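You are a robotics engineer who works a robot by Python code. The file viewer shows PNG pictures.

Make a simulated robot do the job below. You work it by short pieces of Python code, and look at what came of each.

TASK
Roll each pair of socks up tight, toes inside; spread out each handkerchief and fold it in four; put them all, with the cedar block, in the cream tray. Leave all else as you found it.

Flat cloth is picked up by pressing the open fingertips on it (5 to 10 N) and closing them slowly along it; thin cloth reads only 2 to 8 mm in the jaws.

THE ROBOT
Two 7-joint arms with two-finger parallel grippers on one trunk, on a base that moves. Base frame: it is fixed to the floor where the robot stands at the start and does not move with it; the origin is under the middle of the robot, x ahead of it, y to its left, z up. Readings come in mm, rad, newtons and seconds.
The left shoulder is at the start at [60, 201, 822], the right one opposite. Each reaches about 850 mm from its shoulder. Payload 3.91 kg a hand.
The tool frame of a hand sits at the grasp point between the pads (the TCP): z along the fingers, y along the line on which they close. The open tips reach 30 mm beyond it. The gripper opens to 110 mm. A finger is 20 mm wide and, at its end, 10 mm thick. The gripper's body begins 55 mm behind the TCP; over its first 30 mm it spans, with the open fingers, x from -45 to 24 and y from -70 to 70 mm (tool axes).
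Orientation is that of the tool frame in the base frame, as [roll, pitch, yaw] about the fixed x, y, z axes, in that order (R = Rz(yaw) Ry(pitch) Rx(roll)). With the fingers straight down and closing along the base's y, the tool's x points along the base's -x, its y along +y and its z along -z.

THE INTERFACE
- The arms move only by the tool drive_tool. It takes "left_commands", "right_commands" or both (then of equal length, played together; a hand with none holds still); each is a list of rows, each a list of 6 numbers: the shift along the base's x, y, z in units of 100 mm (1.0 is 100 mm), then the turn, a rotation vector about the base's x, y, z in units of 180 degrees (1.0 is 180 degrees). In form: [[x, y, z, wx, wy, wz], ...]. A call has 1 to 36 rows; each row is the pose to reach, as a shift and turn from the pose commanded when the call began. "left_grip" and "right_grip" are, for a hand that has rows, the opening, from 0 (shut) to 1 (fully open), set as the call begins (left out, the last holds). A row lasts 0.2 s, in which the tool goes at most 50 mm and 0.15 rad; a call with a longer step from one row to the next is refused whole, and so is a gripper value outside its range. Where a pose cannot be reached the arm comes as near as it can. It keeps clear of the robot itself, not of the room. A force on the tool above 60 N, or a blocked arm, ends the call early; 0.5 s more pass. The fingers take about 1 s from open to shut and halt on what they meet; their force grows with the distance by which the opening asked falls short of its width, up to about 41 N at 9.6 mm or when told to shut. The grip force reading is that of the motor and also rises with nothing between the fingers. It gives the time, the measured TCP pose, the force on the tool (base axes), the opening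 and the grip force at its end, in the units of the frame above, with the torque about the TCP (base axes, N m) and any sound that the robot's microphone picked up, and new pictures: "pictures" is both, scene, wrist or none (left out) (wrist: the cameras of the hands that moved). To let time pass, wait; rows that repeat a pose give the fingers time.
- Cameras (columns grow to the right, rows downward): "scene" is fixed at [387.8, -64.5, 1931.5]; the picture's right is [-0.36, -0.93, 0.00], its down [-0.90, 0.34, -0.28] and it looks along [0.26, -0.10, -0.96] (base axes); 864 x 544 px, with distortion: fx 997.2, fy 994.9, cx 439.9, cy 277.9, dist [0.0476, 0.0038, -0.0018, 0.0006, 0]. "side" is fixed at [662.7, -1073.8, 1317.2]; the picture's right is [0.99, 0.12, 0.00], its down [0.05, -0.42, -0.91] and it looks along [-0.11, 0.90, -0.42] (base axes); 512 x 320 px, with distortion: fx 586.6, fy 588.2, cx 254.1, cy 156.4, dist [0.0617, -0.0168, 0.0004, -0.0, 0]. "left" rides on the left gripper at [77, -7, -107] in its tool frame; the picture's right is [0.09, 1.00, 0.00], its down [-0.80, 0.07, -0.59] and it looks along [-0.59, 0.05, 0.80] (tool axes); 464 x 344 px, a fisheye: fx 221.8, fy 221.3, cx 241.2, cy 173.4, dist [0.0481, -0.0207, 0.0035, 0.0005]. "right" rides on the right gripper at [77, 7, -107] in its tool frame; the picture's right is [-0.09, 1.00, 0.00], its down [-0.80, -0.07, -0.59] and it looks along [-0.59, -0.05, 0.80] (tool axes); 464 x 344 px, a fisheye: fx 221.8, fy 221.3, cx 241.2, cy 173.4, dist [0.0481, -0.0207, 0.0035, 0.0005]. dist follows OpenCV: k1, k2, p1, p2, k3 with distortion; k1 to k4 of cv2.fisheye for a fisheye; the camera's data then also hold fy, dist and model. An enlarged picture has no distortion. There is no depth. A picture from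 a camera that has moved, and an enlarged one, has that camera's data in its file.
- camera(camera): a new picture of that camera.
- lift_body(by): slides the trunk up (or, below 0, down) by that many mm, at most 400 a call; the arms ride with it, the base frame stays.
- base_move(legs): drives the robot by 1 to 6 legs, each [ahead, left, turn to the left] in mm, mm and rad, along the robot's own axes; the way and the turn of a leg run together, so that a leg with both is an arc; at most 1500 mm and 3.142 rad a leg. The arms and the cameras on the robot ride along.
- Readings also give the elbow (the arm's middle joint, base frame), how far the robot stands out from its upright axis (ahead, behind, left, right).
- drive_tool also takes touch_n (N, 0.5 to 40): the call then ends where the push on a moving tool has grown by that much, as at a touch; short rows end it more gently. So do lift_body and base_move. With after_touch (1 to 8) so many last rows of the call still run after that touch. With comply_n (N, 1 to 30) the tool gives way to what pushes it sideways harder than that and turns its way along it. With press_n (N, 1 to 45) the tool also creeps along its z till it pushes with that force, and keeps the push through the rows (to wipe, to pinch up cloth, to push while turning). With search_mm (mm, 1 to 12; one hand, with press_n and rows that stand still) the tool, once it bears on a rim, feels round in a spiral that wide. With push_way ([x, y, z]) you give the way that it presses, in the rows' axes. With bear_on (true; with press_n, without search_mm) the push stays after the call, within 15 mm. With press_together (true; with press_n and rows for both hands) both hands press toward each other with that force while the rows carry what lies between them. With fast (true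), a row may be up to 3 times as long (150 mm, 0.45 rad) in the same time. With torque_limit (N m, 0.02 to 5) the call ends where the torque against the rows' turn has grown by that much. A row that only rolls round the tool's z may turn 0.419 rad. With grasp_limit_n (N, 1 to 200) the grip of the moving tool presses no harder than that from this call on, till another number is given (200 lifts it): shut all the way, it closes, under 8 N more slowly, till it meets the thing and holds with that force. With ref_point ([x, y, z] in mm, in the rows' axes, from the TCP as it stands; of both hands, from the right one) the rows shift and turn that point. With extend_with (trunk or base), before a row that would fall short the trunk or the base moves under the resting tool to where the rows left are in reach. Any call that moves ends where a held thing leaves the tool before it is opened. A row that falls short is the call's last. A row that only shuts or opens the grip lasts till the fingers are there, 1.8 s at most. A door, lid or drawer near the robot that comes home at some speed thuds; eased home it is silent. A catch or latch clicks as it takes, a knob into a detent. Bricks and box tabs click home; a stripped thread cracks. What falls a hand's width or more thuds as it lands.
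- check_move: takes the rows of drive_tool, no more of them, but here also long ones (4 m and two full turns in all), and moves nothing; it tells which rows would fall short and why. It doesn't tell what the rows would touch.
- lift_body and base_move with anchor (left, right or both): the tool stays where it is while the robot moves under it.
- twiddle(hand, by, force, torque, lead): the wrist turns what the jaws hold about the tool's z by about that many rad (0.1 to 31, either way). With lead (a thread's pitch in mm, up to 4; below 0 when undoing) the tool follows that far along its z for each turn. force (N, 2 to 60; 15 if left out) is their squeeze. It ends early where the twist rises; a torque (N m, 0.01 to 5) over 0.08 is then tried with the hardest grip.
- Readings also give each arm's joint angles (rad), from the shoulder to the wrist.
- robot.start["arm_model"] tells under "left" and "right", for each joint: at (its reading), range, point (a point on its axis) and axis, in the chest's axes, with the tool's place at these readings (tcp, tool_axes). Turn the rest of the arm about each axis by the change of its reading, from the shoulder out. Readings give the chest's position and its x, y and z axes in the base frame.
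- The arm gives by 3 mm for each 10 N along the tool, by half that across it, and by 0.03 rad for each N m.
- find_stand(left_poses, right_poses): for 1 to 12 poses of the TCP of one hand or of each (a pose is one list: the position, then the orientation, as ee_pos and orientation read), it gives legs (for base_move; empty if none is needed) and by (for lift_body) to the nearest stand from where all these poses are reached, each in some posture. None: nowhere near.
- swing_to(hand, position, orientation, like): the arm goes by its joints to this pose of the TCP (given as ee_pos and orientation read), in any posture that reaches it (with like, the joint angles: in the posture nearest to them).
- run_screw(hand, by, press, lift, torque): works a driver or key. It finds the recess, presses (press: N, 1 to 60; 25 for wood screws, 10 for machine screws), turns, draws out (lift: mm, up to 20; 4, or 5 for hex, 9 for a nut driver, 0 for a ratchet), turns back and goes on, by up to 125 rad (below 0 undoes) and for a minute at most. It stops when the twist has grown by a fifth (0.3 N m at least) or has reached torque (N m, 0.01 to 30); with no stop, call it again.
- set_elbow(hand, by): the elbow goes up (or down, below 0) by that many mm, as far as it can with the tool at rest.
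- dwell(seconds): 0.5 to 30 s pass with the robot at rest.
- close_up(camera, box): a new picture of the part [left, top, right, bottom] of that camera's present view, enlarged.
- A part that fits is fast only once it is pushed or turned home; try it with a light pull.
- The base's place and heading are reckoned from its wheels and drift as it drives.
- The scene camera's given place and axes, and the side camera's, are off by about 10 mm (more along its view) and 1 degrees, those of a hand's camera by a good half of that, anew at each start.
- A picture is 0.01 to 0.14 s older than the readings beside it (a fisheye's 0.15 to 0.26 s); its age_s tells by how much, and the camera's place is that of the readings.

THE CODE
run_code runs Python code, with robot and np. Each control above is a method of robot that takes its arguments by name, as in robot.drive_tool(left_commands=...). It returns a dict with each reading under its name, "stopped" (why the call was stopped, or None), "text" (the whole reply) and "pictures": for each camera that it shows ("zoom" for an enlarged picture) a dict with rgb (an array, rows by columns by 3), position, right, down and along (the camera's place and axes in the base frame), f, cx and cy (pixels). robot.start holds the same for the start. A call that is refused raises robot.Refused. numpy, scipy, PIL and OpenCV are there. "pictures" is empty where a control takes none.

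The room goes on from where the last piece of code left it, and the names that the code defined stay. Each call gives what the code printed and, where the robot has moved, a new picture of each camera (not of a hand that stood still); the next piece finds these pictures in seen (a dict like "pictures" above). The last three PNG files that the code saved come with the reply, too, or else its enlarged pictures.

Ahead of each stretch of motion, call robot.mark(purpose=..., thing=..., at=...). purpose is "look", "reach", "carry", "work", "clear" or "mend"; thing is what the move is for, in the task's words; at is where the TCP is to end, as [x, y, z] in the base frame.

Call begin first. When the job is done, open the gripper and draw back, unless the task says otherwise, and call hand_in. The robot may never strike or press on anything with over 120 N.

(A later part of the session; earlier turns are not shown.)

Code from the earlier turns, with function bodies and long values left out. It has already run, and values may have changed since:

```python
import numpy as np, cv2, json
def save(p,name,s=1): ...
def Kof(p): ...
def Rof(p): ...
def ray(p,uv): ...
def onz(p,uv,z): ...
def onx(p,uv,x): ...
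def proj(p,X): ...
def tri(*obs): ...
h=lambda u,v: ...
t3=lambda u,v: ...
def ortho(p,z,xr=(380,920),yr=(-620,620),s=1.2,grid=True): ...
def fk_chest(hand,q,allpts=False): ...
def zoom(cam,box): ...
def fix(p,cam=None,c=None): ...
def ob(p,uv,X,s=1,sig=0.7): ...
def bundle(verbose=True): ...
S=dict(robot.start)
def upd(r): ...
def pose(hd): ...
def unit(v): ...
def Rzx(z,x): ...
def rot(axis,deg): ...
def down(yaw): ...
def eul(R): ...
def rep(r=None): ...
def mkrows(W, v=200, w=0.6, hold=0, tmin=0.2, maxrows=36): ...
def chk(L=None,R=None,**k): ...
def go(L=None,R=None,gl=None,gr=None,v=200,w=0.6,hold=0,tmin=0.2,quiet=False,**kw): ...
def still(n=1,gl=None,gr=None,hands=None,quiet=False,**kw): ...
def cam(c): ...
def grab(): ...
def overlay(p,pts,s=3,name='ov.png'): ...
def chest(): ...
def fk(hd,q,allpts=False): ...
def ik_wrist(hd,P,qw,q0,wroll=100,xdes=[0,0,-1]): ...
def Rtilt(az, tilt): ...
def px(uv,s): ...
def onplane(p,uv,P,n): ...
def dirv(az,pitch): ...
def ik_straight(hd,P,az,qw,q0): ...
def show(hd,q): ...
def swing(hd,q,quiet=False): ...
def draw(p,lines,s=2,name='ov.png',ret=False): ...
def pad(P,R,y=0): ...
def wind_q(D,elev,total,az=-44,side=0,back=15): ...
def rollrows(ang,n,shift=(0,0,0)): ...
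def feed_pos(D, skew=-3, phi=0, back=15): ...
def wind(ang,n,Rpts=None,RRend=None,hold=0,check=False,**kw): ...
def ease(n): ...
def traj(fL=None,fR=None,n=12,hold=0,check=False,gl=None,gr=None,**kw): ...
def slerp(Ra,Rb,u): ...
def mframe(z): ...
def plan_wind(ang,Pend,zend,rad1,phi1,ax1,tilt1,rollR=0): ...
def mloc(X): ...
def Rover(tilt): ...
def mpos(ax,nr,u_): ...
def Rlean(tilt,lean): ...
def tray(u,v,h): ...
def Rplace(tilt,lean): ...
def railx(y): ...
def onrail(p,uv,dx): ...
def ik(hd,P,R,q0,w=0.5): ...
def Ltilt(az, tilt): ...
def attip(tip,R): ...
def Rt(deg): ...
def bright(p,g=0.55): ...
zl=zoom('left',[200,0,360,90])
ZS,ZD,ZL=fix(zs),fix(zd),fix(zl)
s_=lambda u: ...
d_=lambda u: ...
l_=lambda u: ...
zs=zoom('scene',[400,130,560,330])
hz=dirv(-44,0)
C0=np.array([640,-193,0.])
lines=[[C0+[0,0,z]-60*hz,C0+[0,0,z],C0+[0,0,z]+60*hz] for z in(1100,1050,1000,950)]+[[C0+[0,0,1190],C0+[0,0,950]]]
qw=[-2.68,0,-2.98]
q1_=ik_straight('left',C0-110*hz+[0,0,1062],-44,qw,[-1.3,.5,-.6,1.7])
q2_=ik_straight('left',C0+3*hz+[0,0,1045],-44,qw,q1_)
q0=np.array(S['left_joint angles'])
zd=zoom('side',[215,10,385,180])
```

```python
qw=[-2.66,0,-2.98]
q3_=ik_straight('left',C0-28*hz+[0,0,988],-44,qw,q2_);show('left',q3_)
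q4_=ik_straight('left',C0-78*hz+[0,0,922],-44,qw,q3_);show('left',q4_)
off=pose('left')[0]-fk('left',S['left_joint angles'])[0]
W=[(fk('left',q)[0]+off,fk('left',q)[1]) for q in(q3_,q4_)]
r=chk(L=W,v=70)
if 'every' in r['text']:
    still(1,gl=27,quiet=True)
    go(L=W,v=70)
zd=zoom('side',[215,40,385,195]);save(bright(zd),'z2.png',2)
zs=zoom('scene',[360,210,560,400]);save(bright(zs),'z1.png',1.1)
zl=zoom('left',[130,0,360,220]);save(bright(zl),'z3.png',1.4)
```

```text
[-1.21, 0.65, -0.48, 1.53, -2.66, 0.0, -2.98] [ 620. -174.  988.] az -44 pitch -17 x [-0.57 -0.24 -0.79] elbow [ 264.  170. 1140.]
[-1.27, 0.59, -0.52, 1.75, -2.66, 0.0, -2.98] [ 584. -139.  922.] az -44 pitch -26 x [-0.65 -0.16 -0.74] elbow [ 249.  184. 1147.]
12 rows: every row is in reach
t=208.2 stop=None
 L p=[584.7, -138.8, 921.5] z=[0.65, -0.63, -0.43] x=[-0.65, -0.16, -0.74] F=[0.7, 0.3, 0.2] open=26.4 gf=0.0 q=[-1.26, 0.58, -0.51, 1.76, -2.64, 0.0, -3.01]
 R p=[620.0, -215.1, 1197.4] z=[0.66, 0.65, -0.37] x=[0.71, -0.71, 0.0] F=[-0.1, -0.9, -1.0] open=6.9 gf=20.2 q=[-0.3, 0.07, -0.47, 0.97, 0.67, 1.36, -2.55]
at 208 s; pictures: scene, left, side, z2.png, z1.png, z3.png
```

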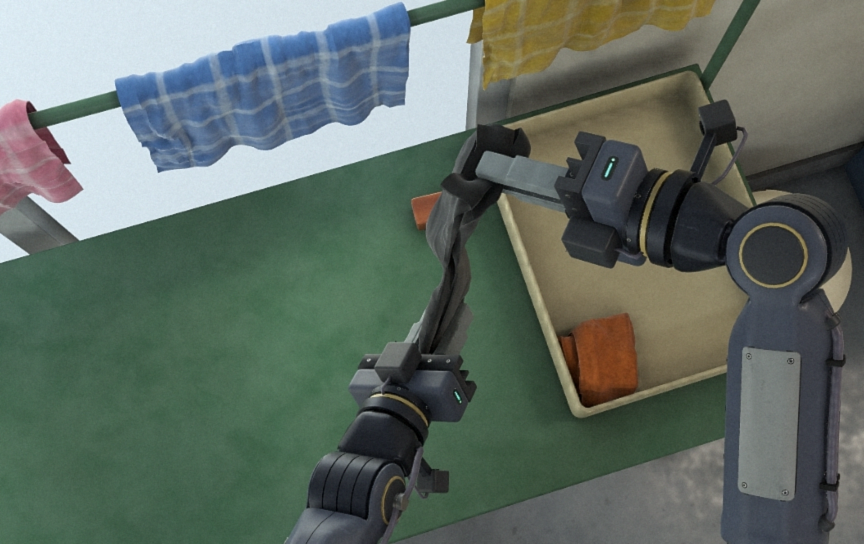

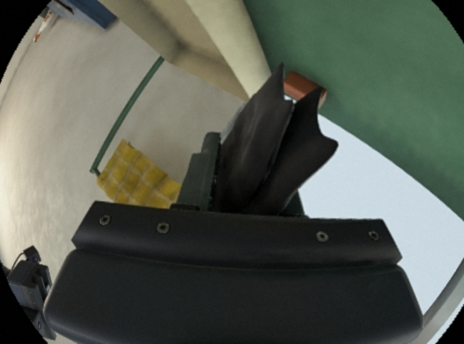

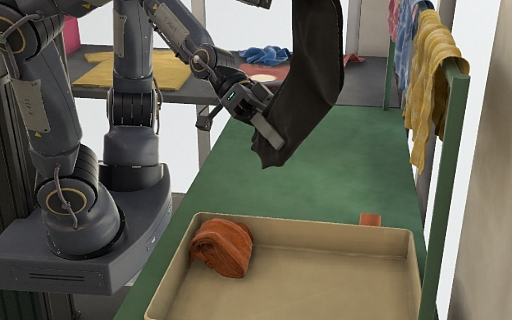

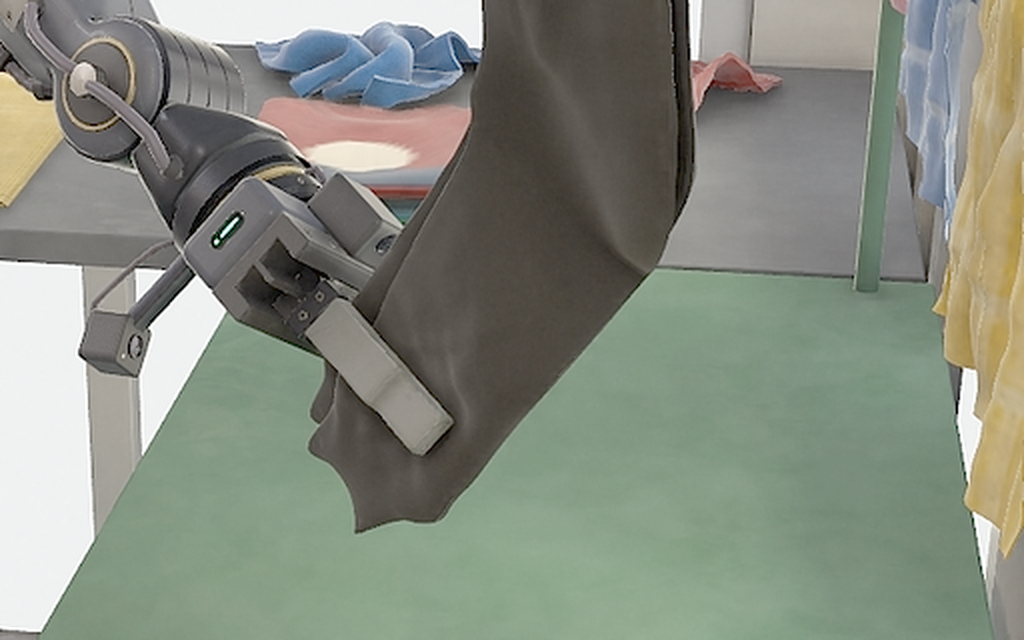

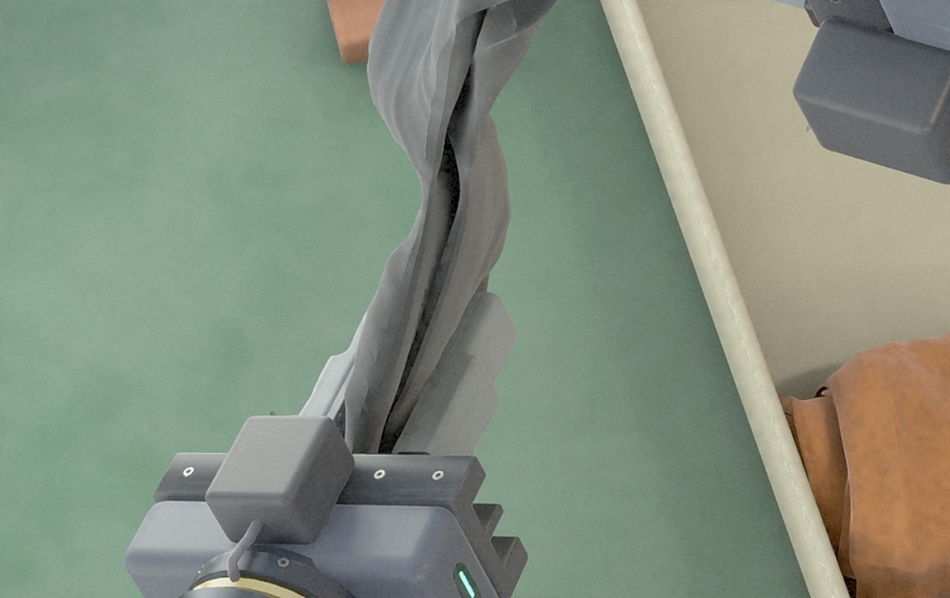

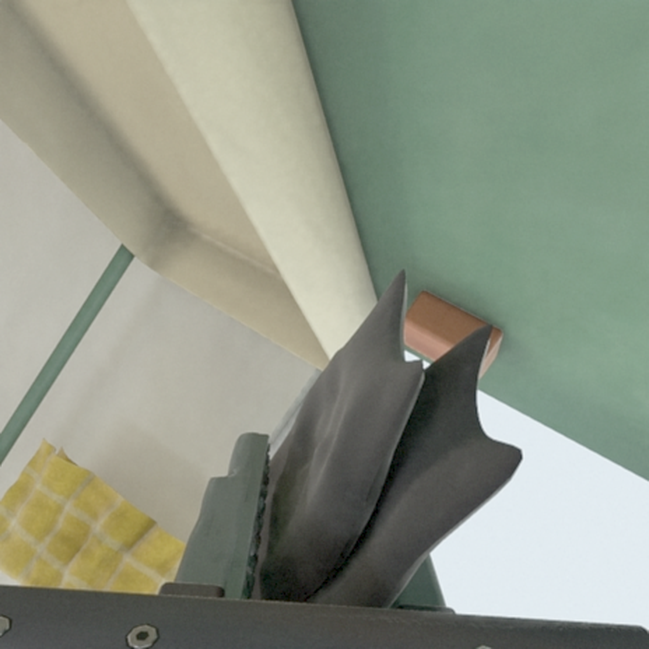

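```python
pL,RL=pose('left');zL=RL[:,2];up,near=mframe(zL)
ZS,ZD,ZL=fix(zs),fix(zd),fix(zl)
d_=lambda u:(ZD,px(u,2));l_=lambda u:(ZL,px(u,1.4))
for nm,a,b in(('near b',(357,531),(403,270)),('near a',(310,448),(423,363)),('far a',(313,418),(521,452))):
    t=tri(d_(a),l_(b));print(nm,mloc(t[0]),t[1])
for nm,u in(('outer shoulder',(443,518)),('outer edge',(520,418)),('outer edge2',(600,320)),('heel',(660,255)),('inner shoulder',(335,370)),('inner edge',(378,315)),('inner2',(440,205)),('instep',(470,140))):
    print(nm,mloc(onplane(ZD,px(u,2),pL+5*near,near)))
print('R tip',mloc(pose('right')[0]+30*pose('right')[1][:,2]))
```

```text
near b [ 19.  20. -60.] [0.0, 0.0]
near a [-25.  17. -52.] [0.1, 0.1]
far a [-42.   2. -55.] [0.4, 0.4]
outer shoulder [ 48.   5. -29.]
outer edge [62.  5. 46.]
outer edge2 [ 77.   5. 114.]
heel [ 88.   5. 157.]
inner shoulder [-37.   5. -19.]
inner edge [-26.   5.  24.]
inner2 [-16.   5.  94.]
instep [-14.   5. 130.]
R tip [-43.   2. 273.]
at 208 s; pictures: none, as the robot has not moved
```

```python
q5_=ik_straight('left',mpos(-21,0,-27)-off,-44,qw,q4_);show('left',q5_)
W=[(fk('left',q5_)[0]+off,fk('left',q5_)[1])]
r=chk(L=W,v=50)
if 'every' in r['text']:
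    go(L=W,v=50,gl=30,quiet=True)
    still(2,gl=0,grasp_limit_n=200)
zd=zoom('side',[215,40,385,195]);save(bright(zd),'z2.png',2)
zl=zoom('left',[150,60,330,230]);save(bright(zl),'z3.png',1.4)
```

```text
[-1.33, 0.53, -0.57, 1.86, -2.66, 0.0, -2.98] [ 561. -117.  907.] az -44 pitch -28 x [-0.68 -0.14 -0.72] elbow [ 234.  200. 1152.]
5 rows: every row is in reach
t=211.2 stop=None
 L p=[563.8, -117.4, 906.3] z=[0.63, -0.61, -0.48] x=[-0.68, -0.14, -0.72] F=[0.8, 0.4, 0.0] open=4.0 gf=40.9 q=[-1.33, 0.53, -0.57, 1.86, -2.63, -0.0, -3.0]
 R p=[620.3, -215.1, 1197.3] z=[0.66, 0.65, -0.37] x=[0.71, -0.71, 0.0] F=[-0.3, -0.6, -1.3] open=6.9 gf=20.7 q=[-0.29, 0.07, -0.47, 0.97, 0.67, 1.36, -2.55]
at 212 s; pictures: scene, left, side, z2.png, z3.png
```

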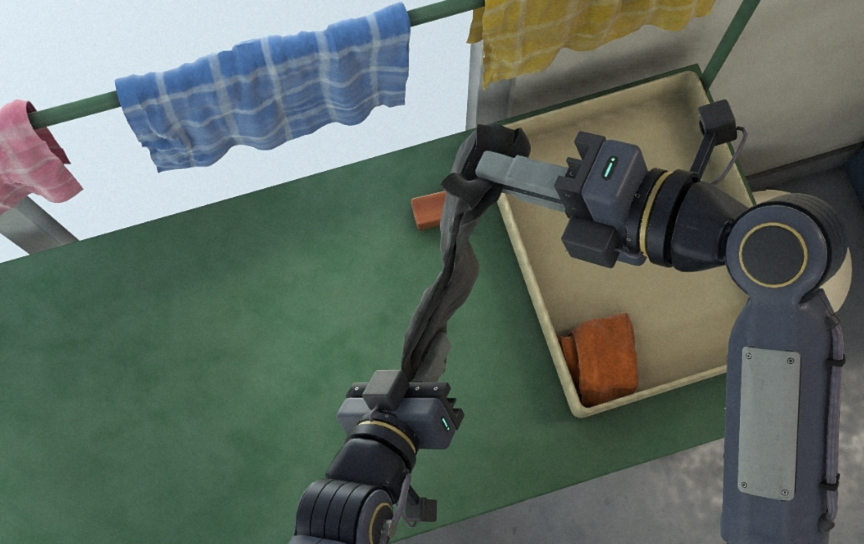

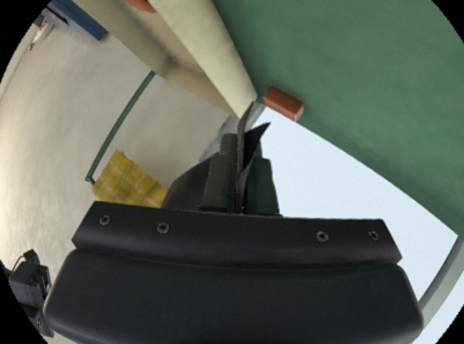

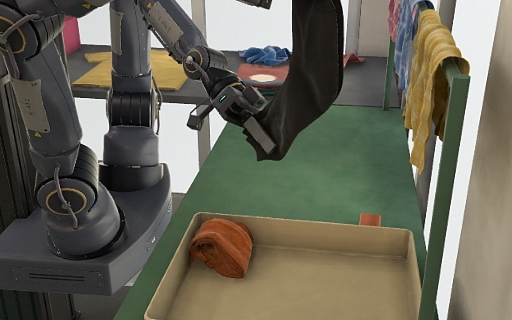

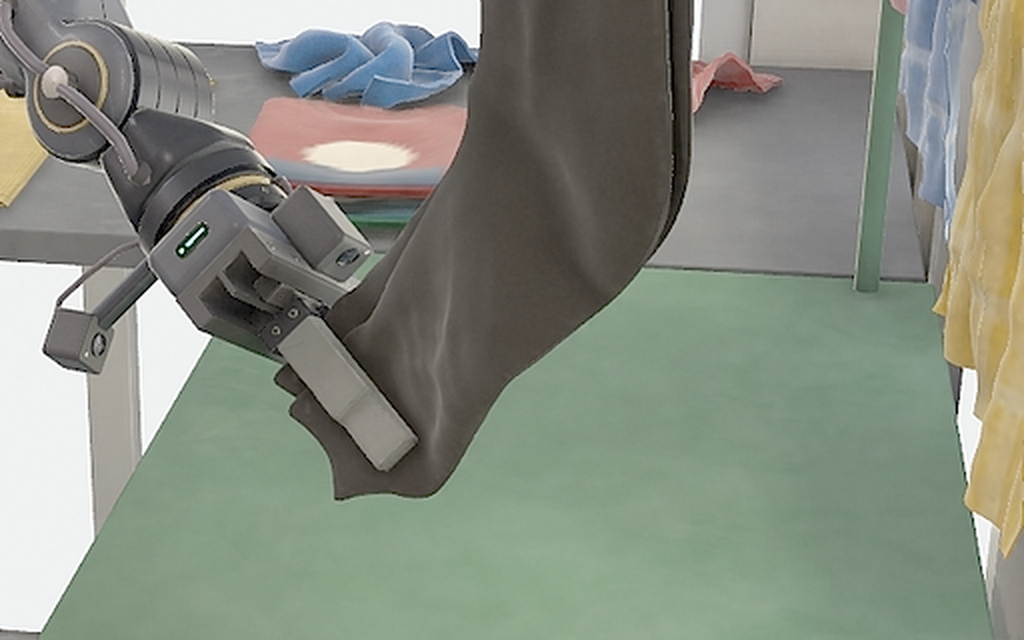

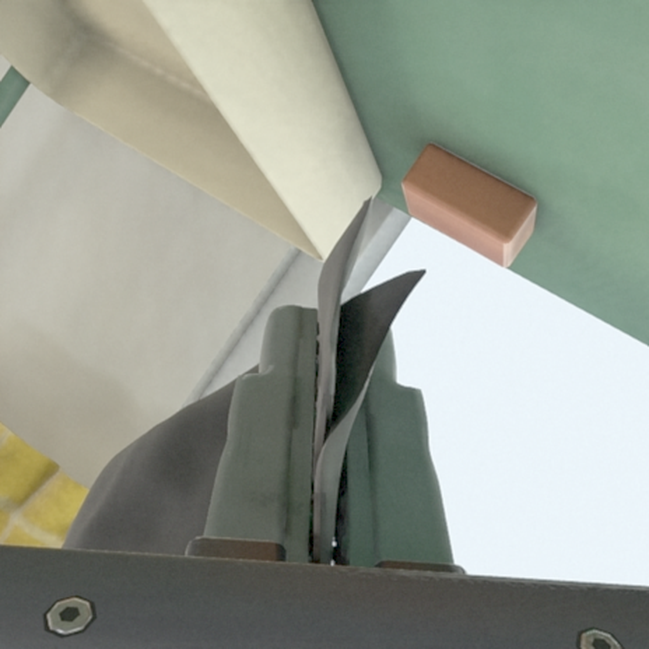

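```python
robot.mark(purpose='mend',thing='toes of the black socks',at=pose('left')[0].tolist())
still(2,gl=68,quiet=True)
zd=zoom('side',[215,40,385,195]);save(bright(zd),'z2.png',2)
zl=zoom('left',[130,30,360,230]);save(bright(zl),'z3.png',1.4)
```

```text
at 214 s; pictures: scene, left, side, z2.png, z3.png
```

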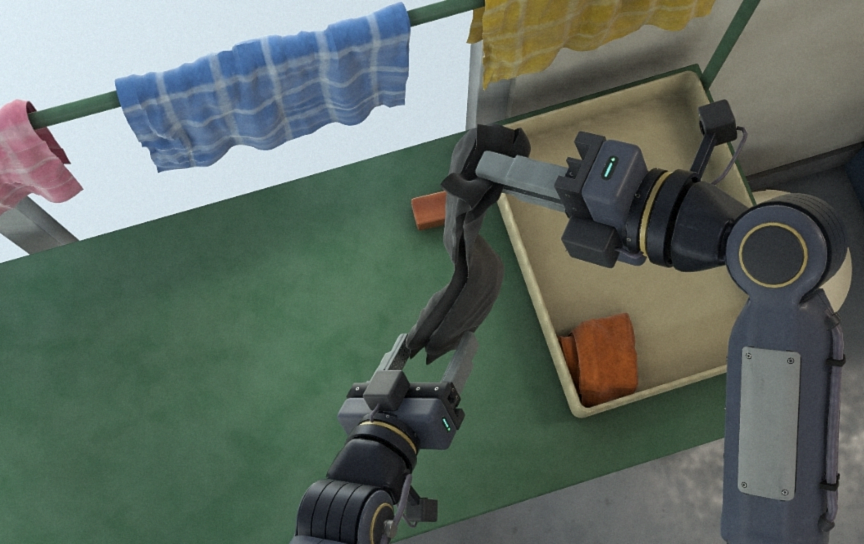

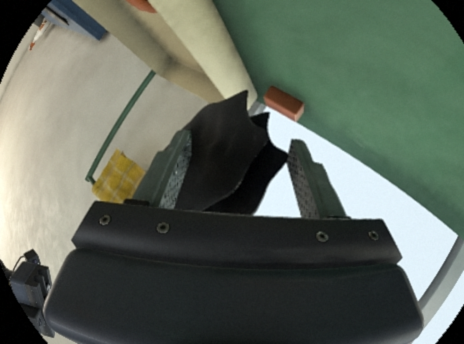

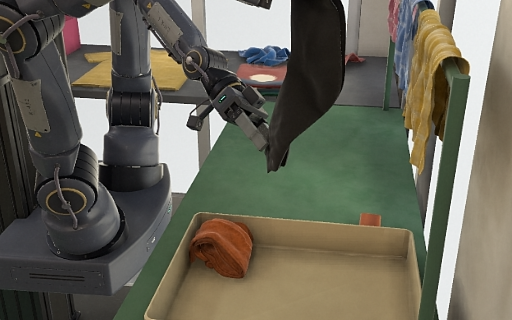

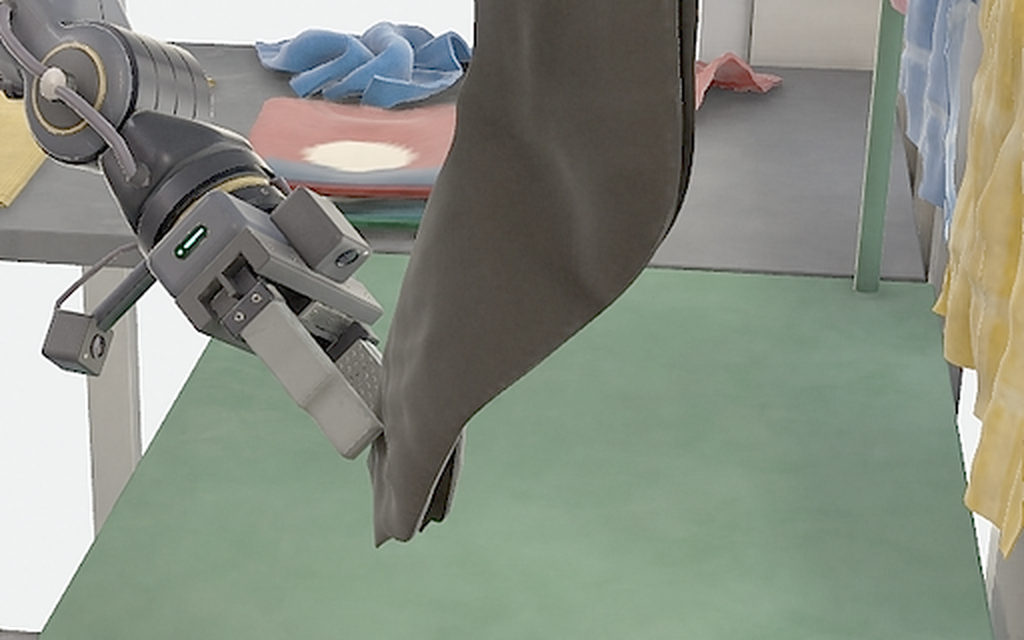

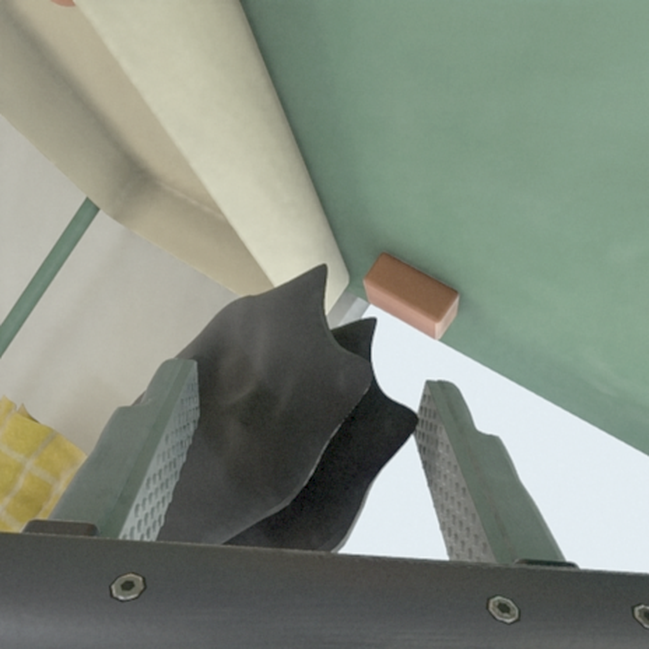

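```python
pL,RL=pose('left');zL=RL[:,2];up,near=mframe(zL)
zs=zoom('scene',[370,260,530,390]);save(bright(zs),'z1.png',1.1)
ZS,ZD,ZL=fix(zs),fix(zd),fix(zl)
d_=lambda u:(ZD,px(u,2));l_=lambda u:(ZL,px(u,1.4))
for nm,a,b in(('near b',(378,546),(325,265)),('far b',(420,530),(375,319)),('near shoulder',(405,540),(250,297))):
    t=tri(d_(a),l_(b));print(nm,mloc(t[0]),t[1])
SCn=fix(cam('scene'))
for nm,a,b in(('near a',(427,363),(372,378)),('far a',(409,359),(418,422))):
    t=tri((SCn,a),l_(b));print(nm,mloc(t[0]),t[1])
```

```text
near b [ 53.  18. -29.] [0.2, 0.2]
far b [ 53.  -5. -27.] [0.8, 0.8]
near shoulder [70. 28. -1.] [0.2, 0.2]
near a [ 12.  -2. -23.] [0.1, 0.1]
far a [  8. -20. -23.] [0.9, 0.9]
at 214 s; pictures: z1.png
```

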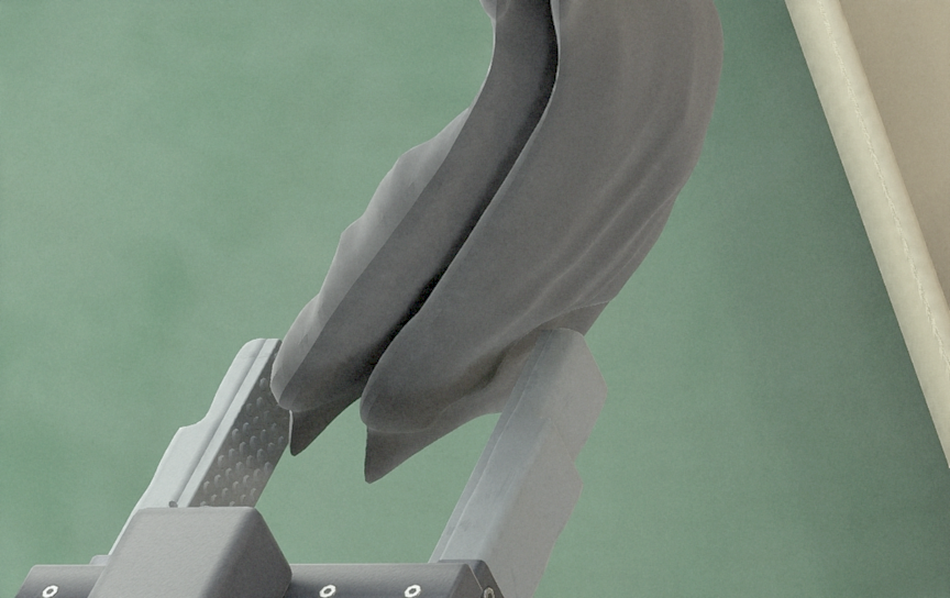

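```python
q5_=ik_straight('left',mpos(12,1,3)-off,-44,qw,q5_);show('left',q5_)
robot.mark(purpose='reach',thing='toes of the black socks',at=mpos(12,1,3).tolist())
go(L=[(fk('left',q5_)[0]+off,fk('left',q5_)[1])],v=50,quiet=True)
still(2,gl=0)
zd=zoom('side',[215,40,385,195]);save(bright(zd),'z2.png',2)
zl=zoom('left',[150,60,330,230]);save(bright(zl),'z3.png',1.4)
zs=zoom('scene',[370,260,530,390]);save(bright(zs),'z1.png',1)
```

```text
[-1.29, 0.57, -0.54, 1.82, -2.66, 0.0, -2.98] [ 570. -126.  904.] az -44 pitch -28 x [-0.67 -0.14 -0.73] elbow [ 243.  190. 1149.]
t=216.9 stop=None
 L p=[571.1, -127.2, 903.0] z=[0.63, -0.61, -0.47] x=[-0.67, -0.14, -0.72] F=[0.6, 0.8, 0.1] open=3.3 gf=41.3 q=[-1.29, 0.56, -0.53, 1.82, -2.64, 0.01, -3.0]
 R p=[620.1, -214.8, 1198.0] z=[0.66, 0.65, -0.37] x=[0.71, -0.71, 0.0] F=[-0.4, -0.9, -1.3] open=6.9 gf=20.2 q=[-0.3, 0.07, -0.47, 0.97, 0.67, 1.36, -2.55]
at 218 s; pictures: scene, left, side, z2.png, z3.png, z1.png
```

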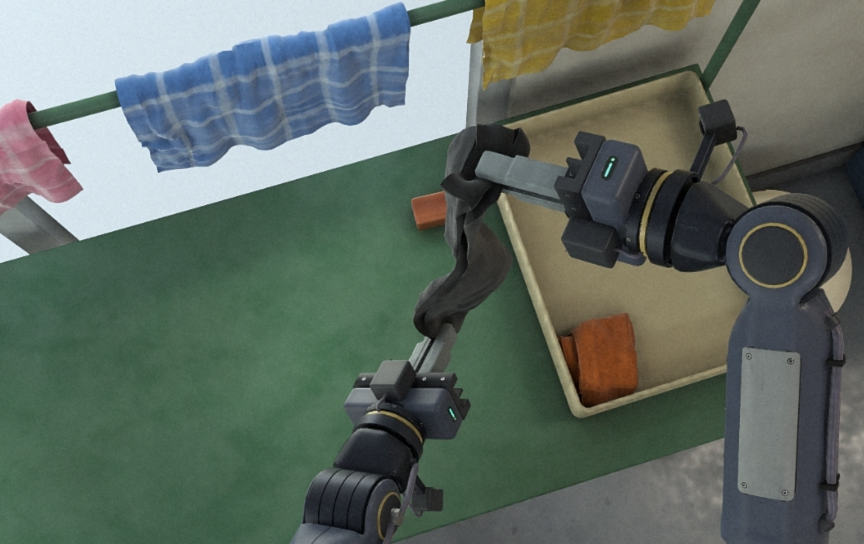

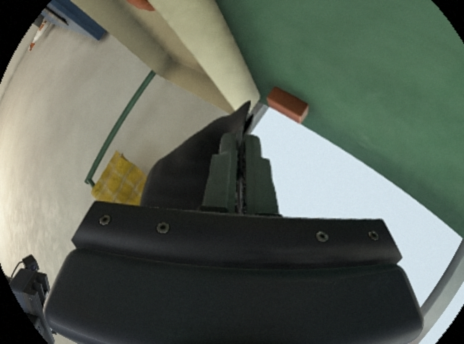

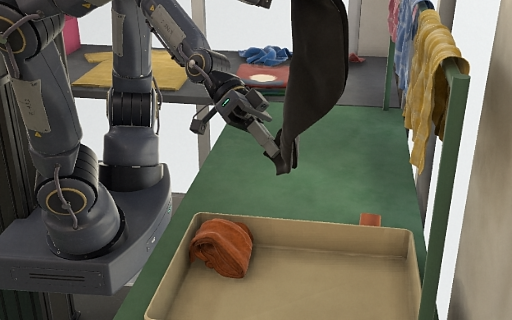

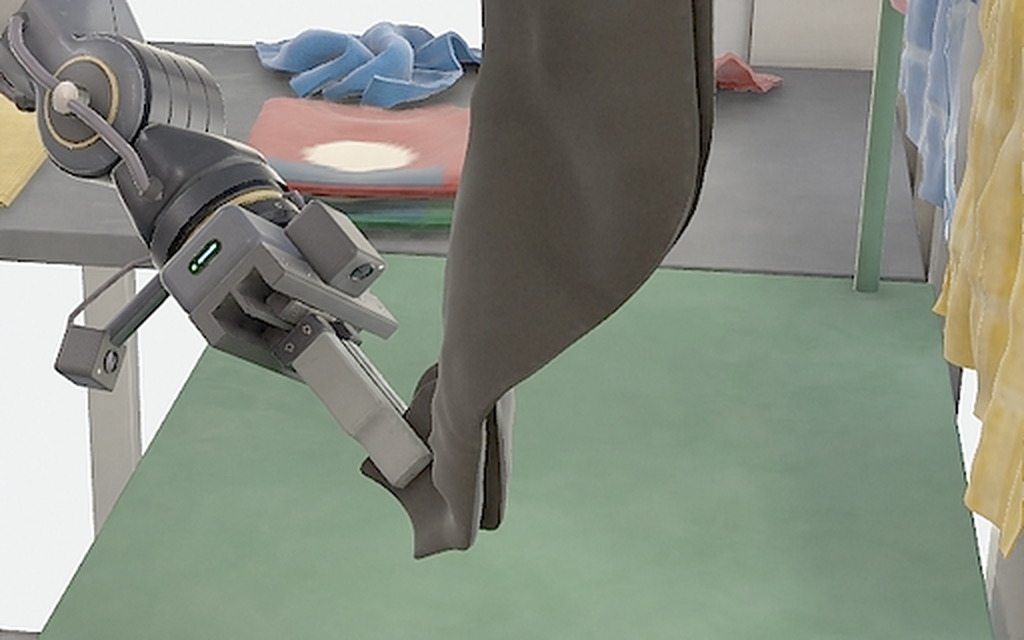

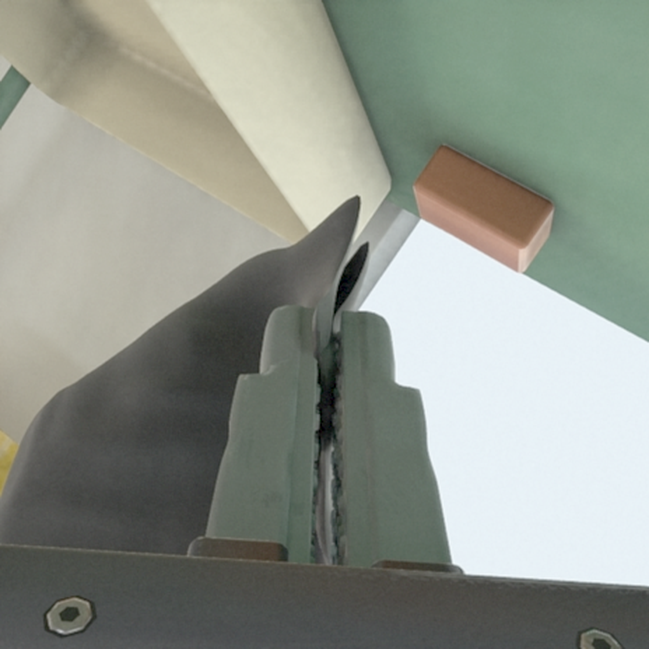

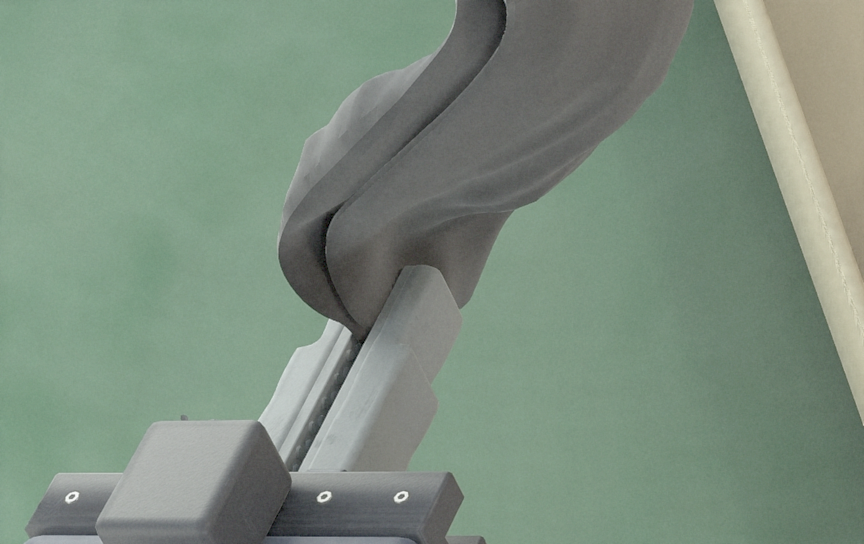

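```python
still(2,gl=72,quiet=True)
zd=zoom('side',[215,40,385,195]);save(bright(zd),'z2.png',1.5)
zl=zoom('left',[130,30,360,230]);save(bright(zl),'z3.png',1.4)
zs=zoom('scene',[370,260,530,390]);save(bright(zs),'z1.png',1)
```

```text
at 219 s; pictures: scene, left, side, z2.png, z3.png, z1.png
```

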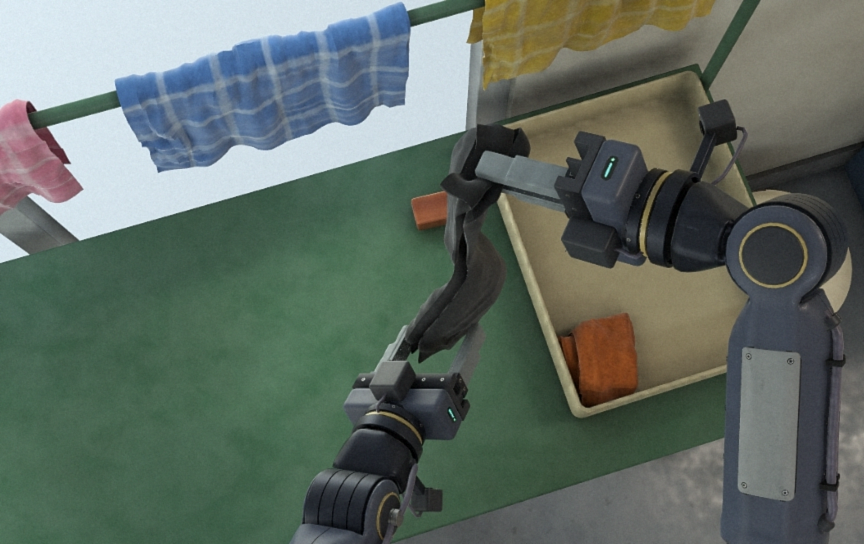

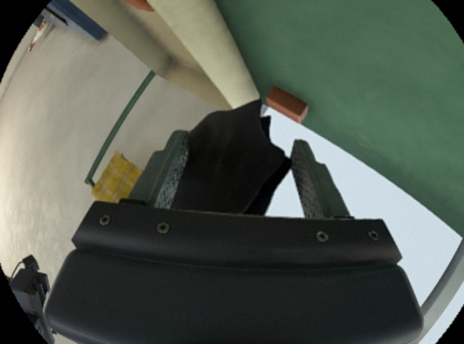

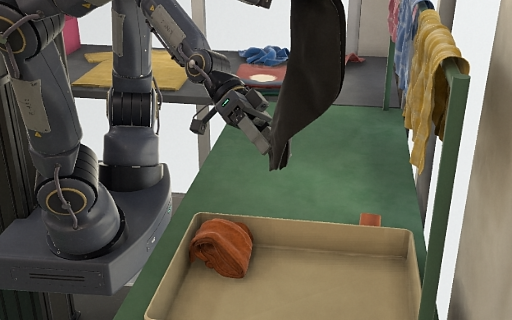

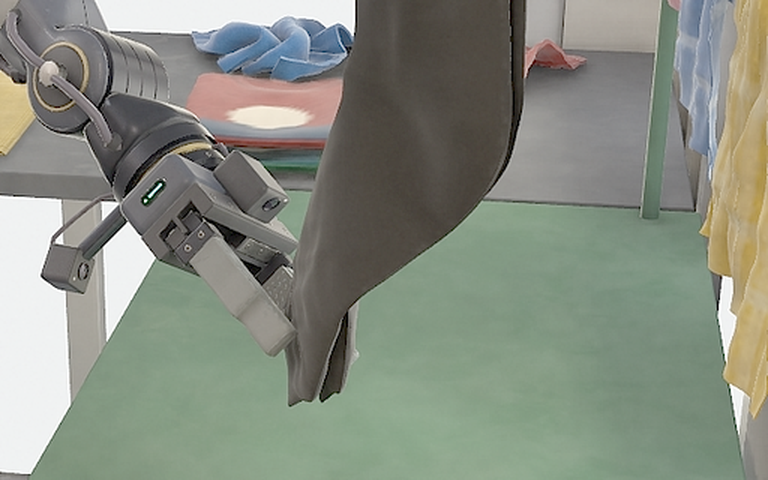

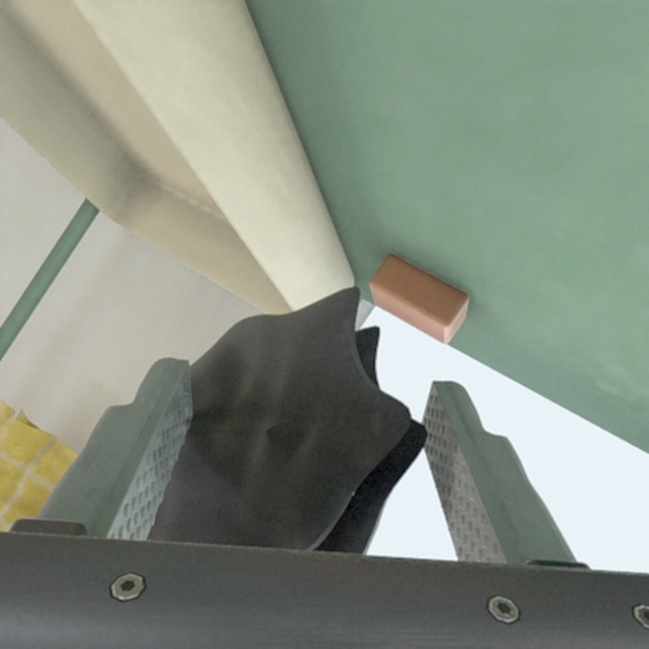

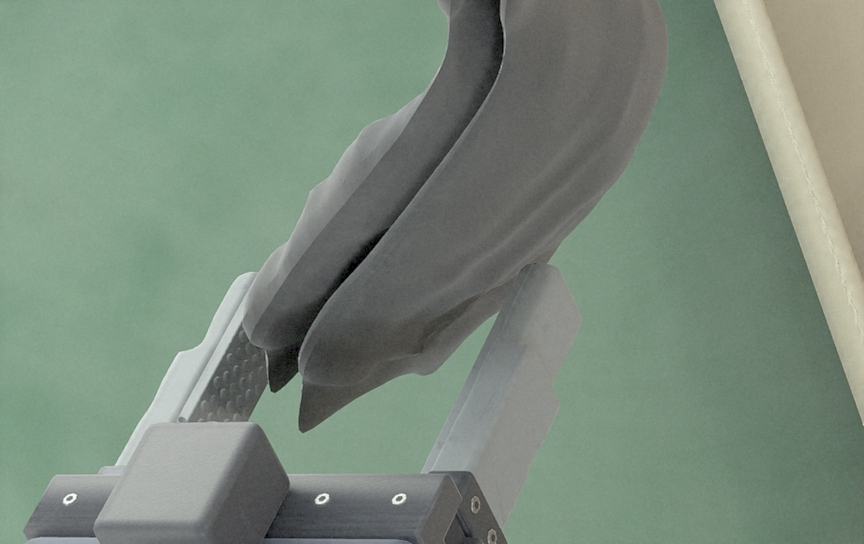

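```python
pL,RL=pose('left');zL=RL[:,2];up,near=mframe(zL)
q5_=ik_straight('left',mpos(15,0,1)-off,-44,qw,q5_)
go(L=[(fk('left',q5_)[0]+off,fk('left',q5_)[1])],v=40,gl=100,quiet=True)
still(2,gl=0)
zd=zoom('side',[215,40,385,195]);save(bright(zd),'z2.png',2)
zl=zoom('left',[150,60,330,230]);save(bright(zl),'z3.png',1.2)
zs=zoom('scene',[370,260,530,390]);save(bright(zs),'z1.png',1)
```

```text
t=223.7 stop=None
 L p=[581.1, -136.7, 897.0] z=[0.63, -0.61, -0.48] x=[-0.68, -0.13, -0.72] F=[0.8, 0.4, 0.3] open=3.3 gf=40.9 q=[-1.26, 0.61, -0.51, 1.78, -2.64, -0.01, -3.0]
 R p=[620.1, -214.8, 1198.0] z=[0.66, 0.65, -0.37] x=[0.71, -0.71, 0.0] F=[-0.1, -0.5, -1.2] open=6.9 gf=20.4 q=[-0.3, 0.07, -0.47, 0.97, 0.67, 1.36, -2.55]
at 225 s; pictures: scene, left, side, z2.png, z3.png, z1.png
```

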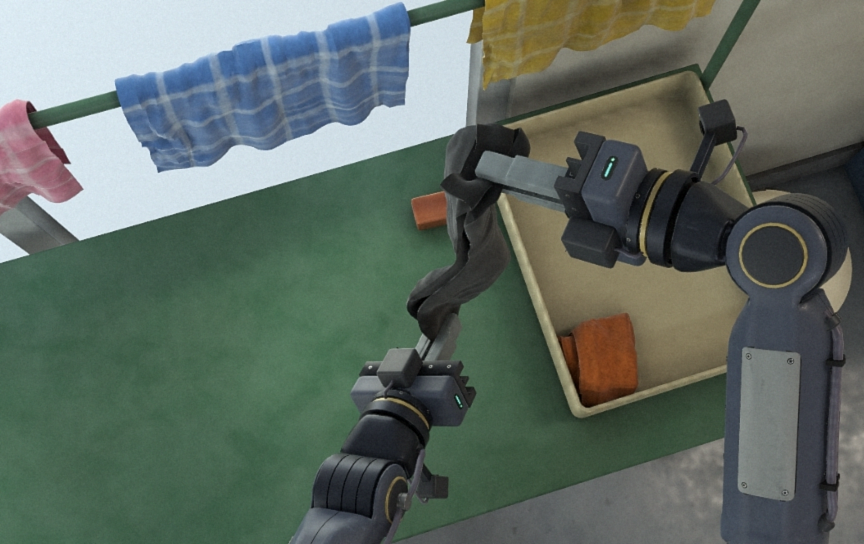

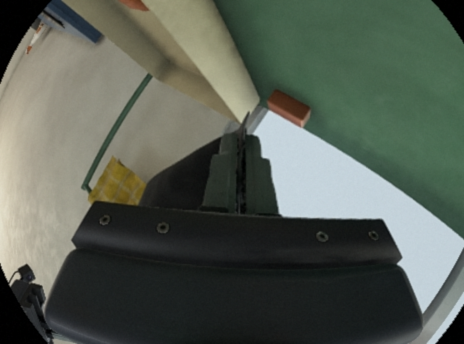

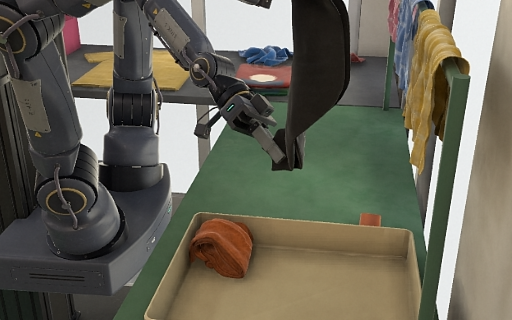

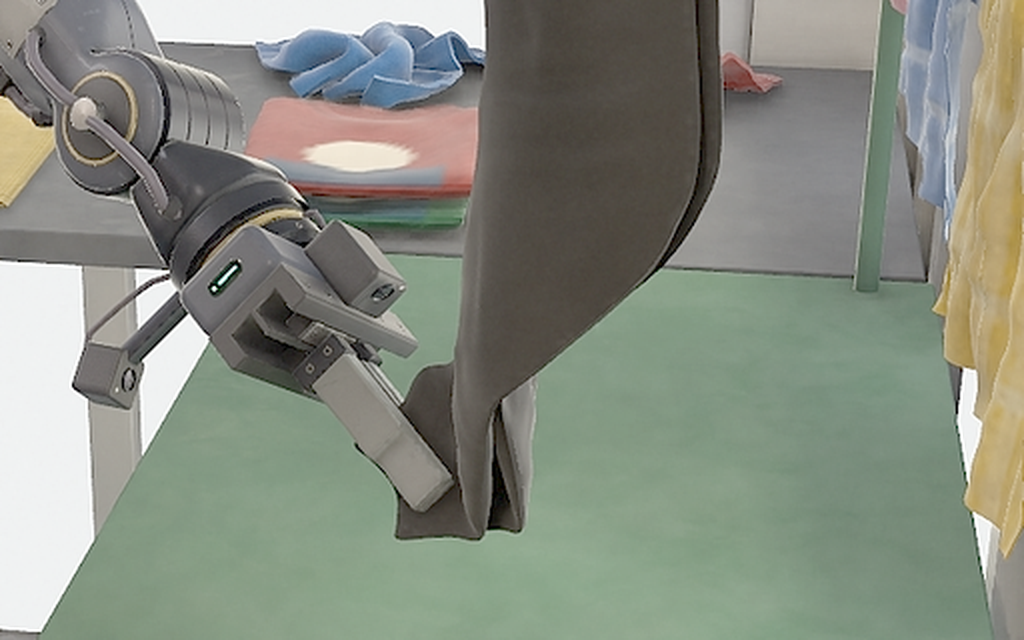

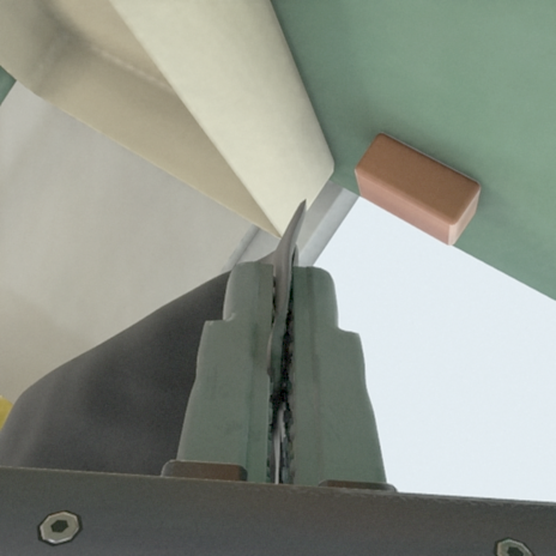

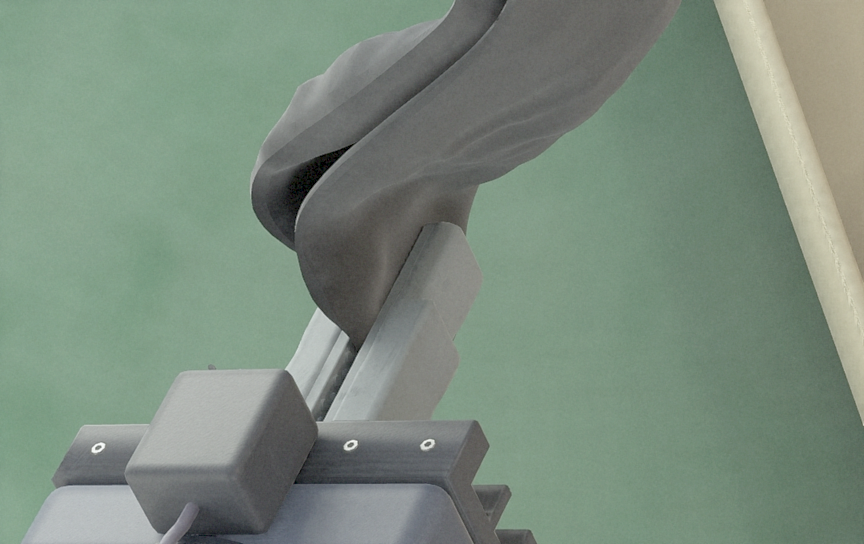

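```python
rep()
```

```text
t=223.7 stop=None
 L p=[581.1, -136.7, 897.0] z=[0.63, -0.61, -0.48] x=[-0.68, -0.13, -0.72] F=[0.8, 0.4, 0.3] open=3.3 gf=40.9 q=[-1.26, 0.61, -0.51, 1.78, -2.64, -0.01, -3.0]
 R p=[620.1, -214.8, 1198.0] z=[0.66, 0.65, -0.37] x=[0.71, -0.71, 0.0] F=[-0.1, -0.5, -1.2] open=6.9 gf=20.4 q=[-0.3, 0.07, -0.47, 0.97, 0.67, 1.36, -2.55]
at 225 s; pictures: none, as the robot has not moved
```

```python
sc=cam('scene');sd=cam('side');lc=cam('left');rc=cam('right')
pL,RL=pose('left');pR,RR=pose('right')
print(proj(fix(sd),pL),proj(fix(sd),pR),proj(fix(sc),pL),proj(fix(sc),pR))
save(bright(lc),'l.png',2);save(bright(rc),'r.png',2);save(bright(sd),'sd.png',2)
```

```text
[272.20573467 147.26710667] [295.10583397 -20.25341738] [439.77439712 339.29483225] [516.64316205 179.55258283]
at 228 s; pictures: l.png, r.png, sd.png
```

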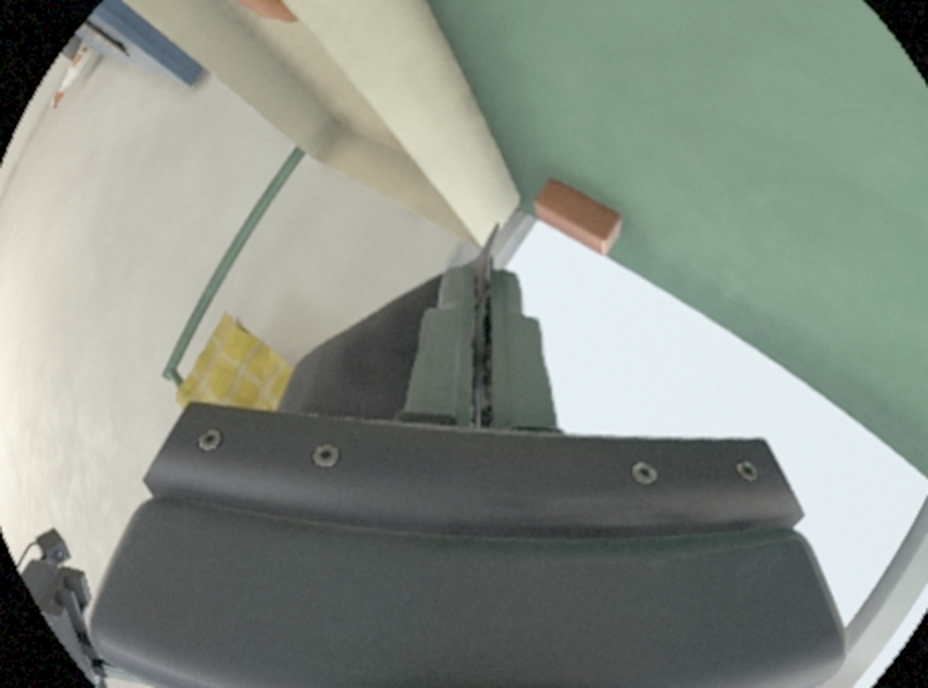

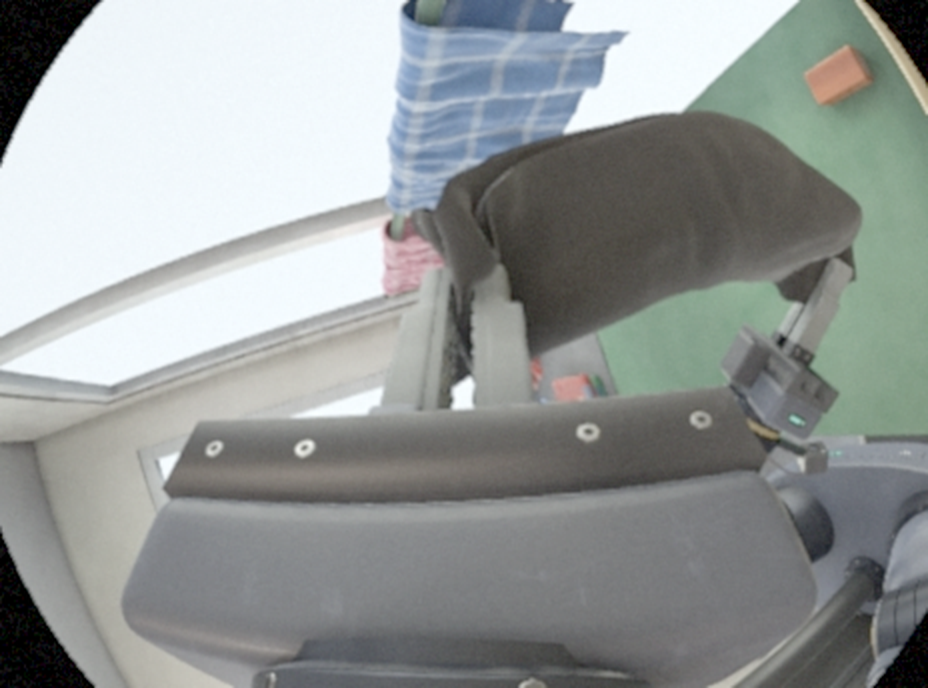

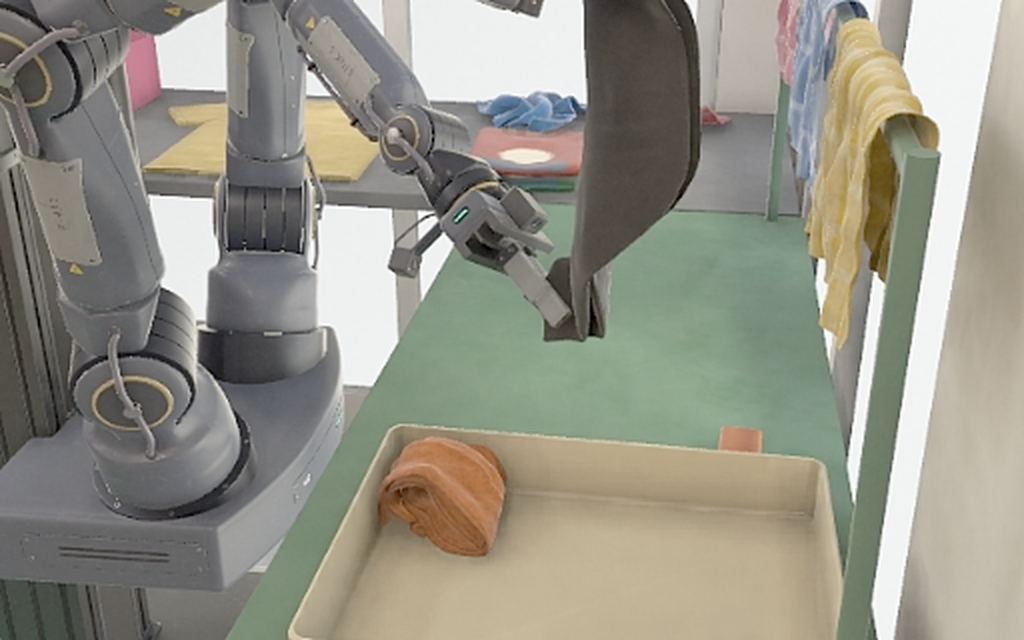

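```python
z1=zoom('side',[240,100,340,185]);z2=zoom('scene',[390,170,600,400]);z3=zoom('right',[350,80,464,180])
save(bright(z1),'z1.png',1);save(bright(z2),'z2.png',1);save(bright(z3),'z3.png',1)
print(z1['rgb'].shape)
```

```text
(320, 512, 3)
at 228 s; pictures: z1.png, z2.png, z3.png
```

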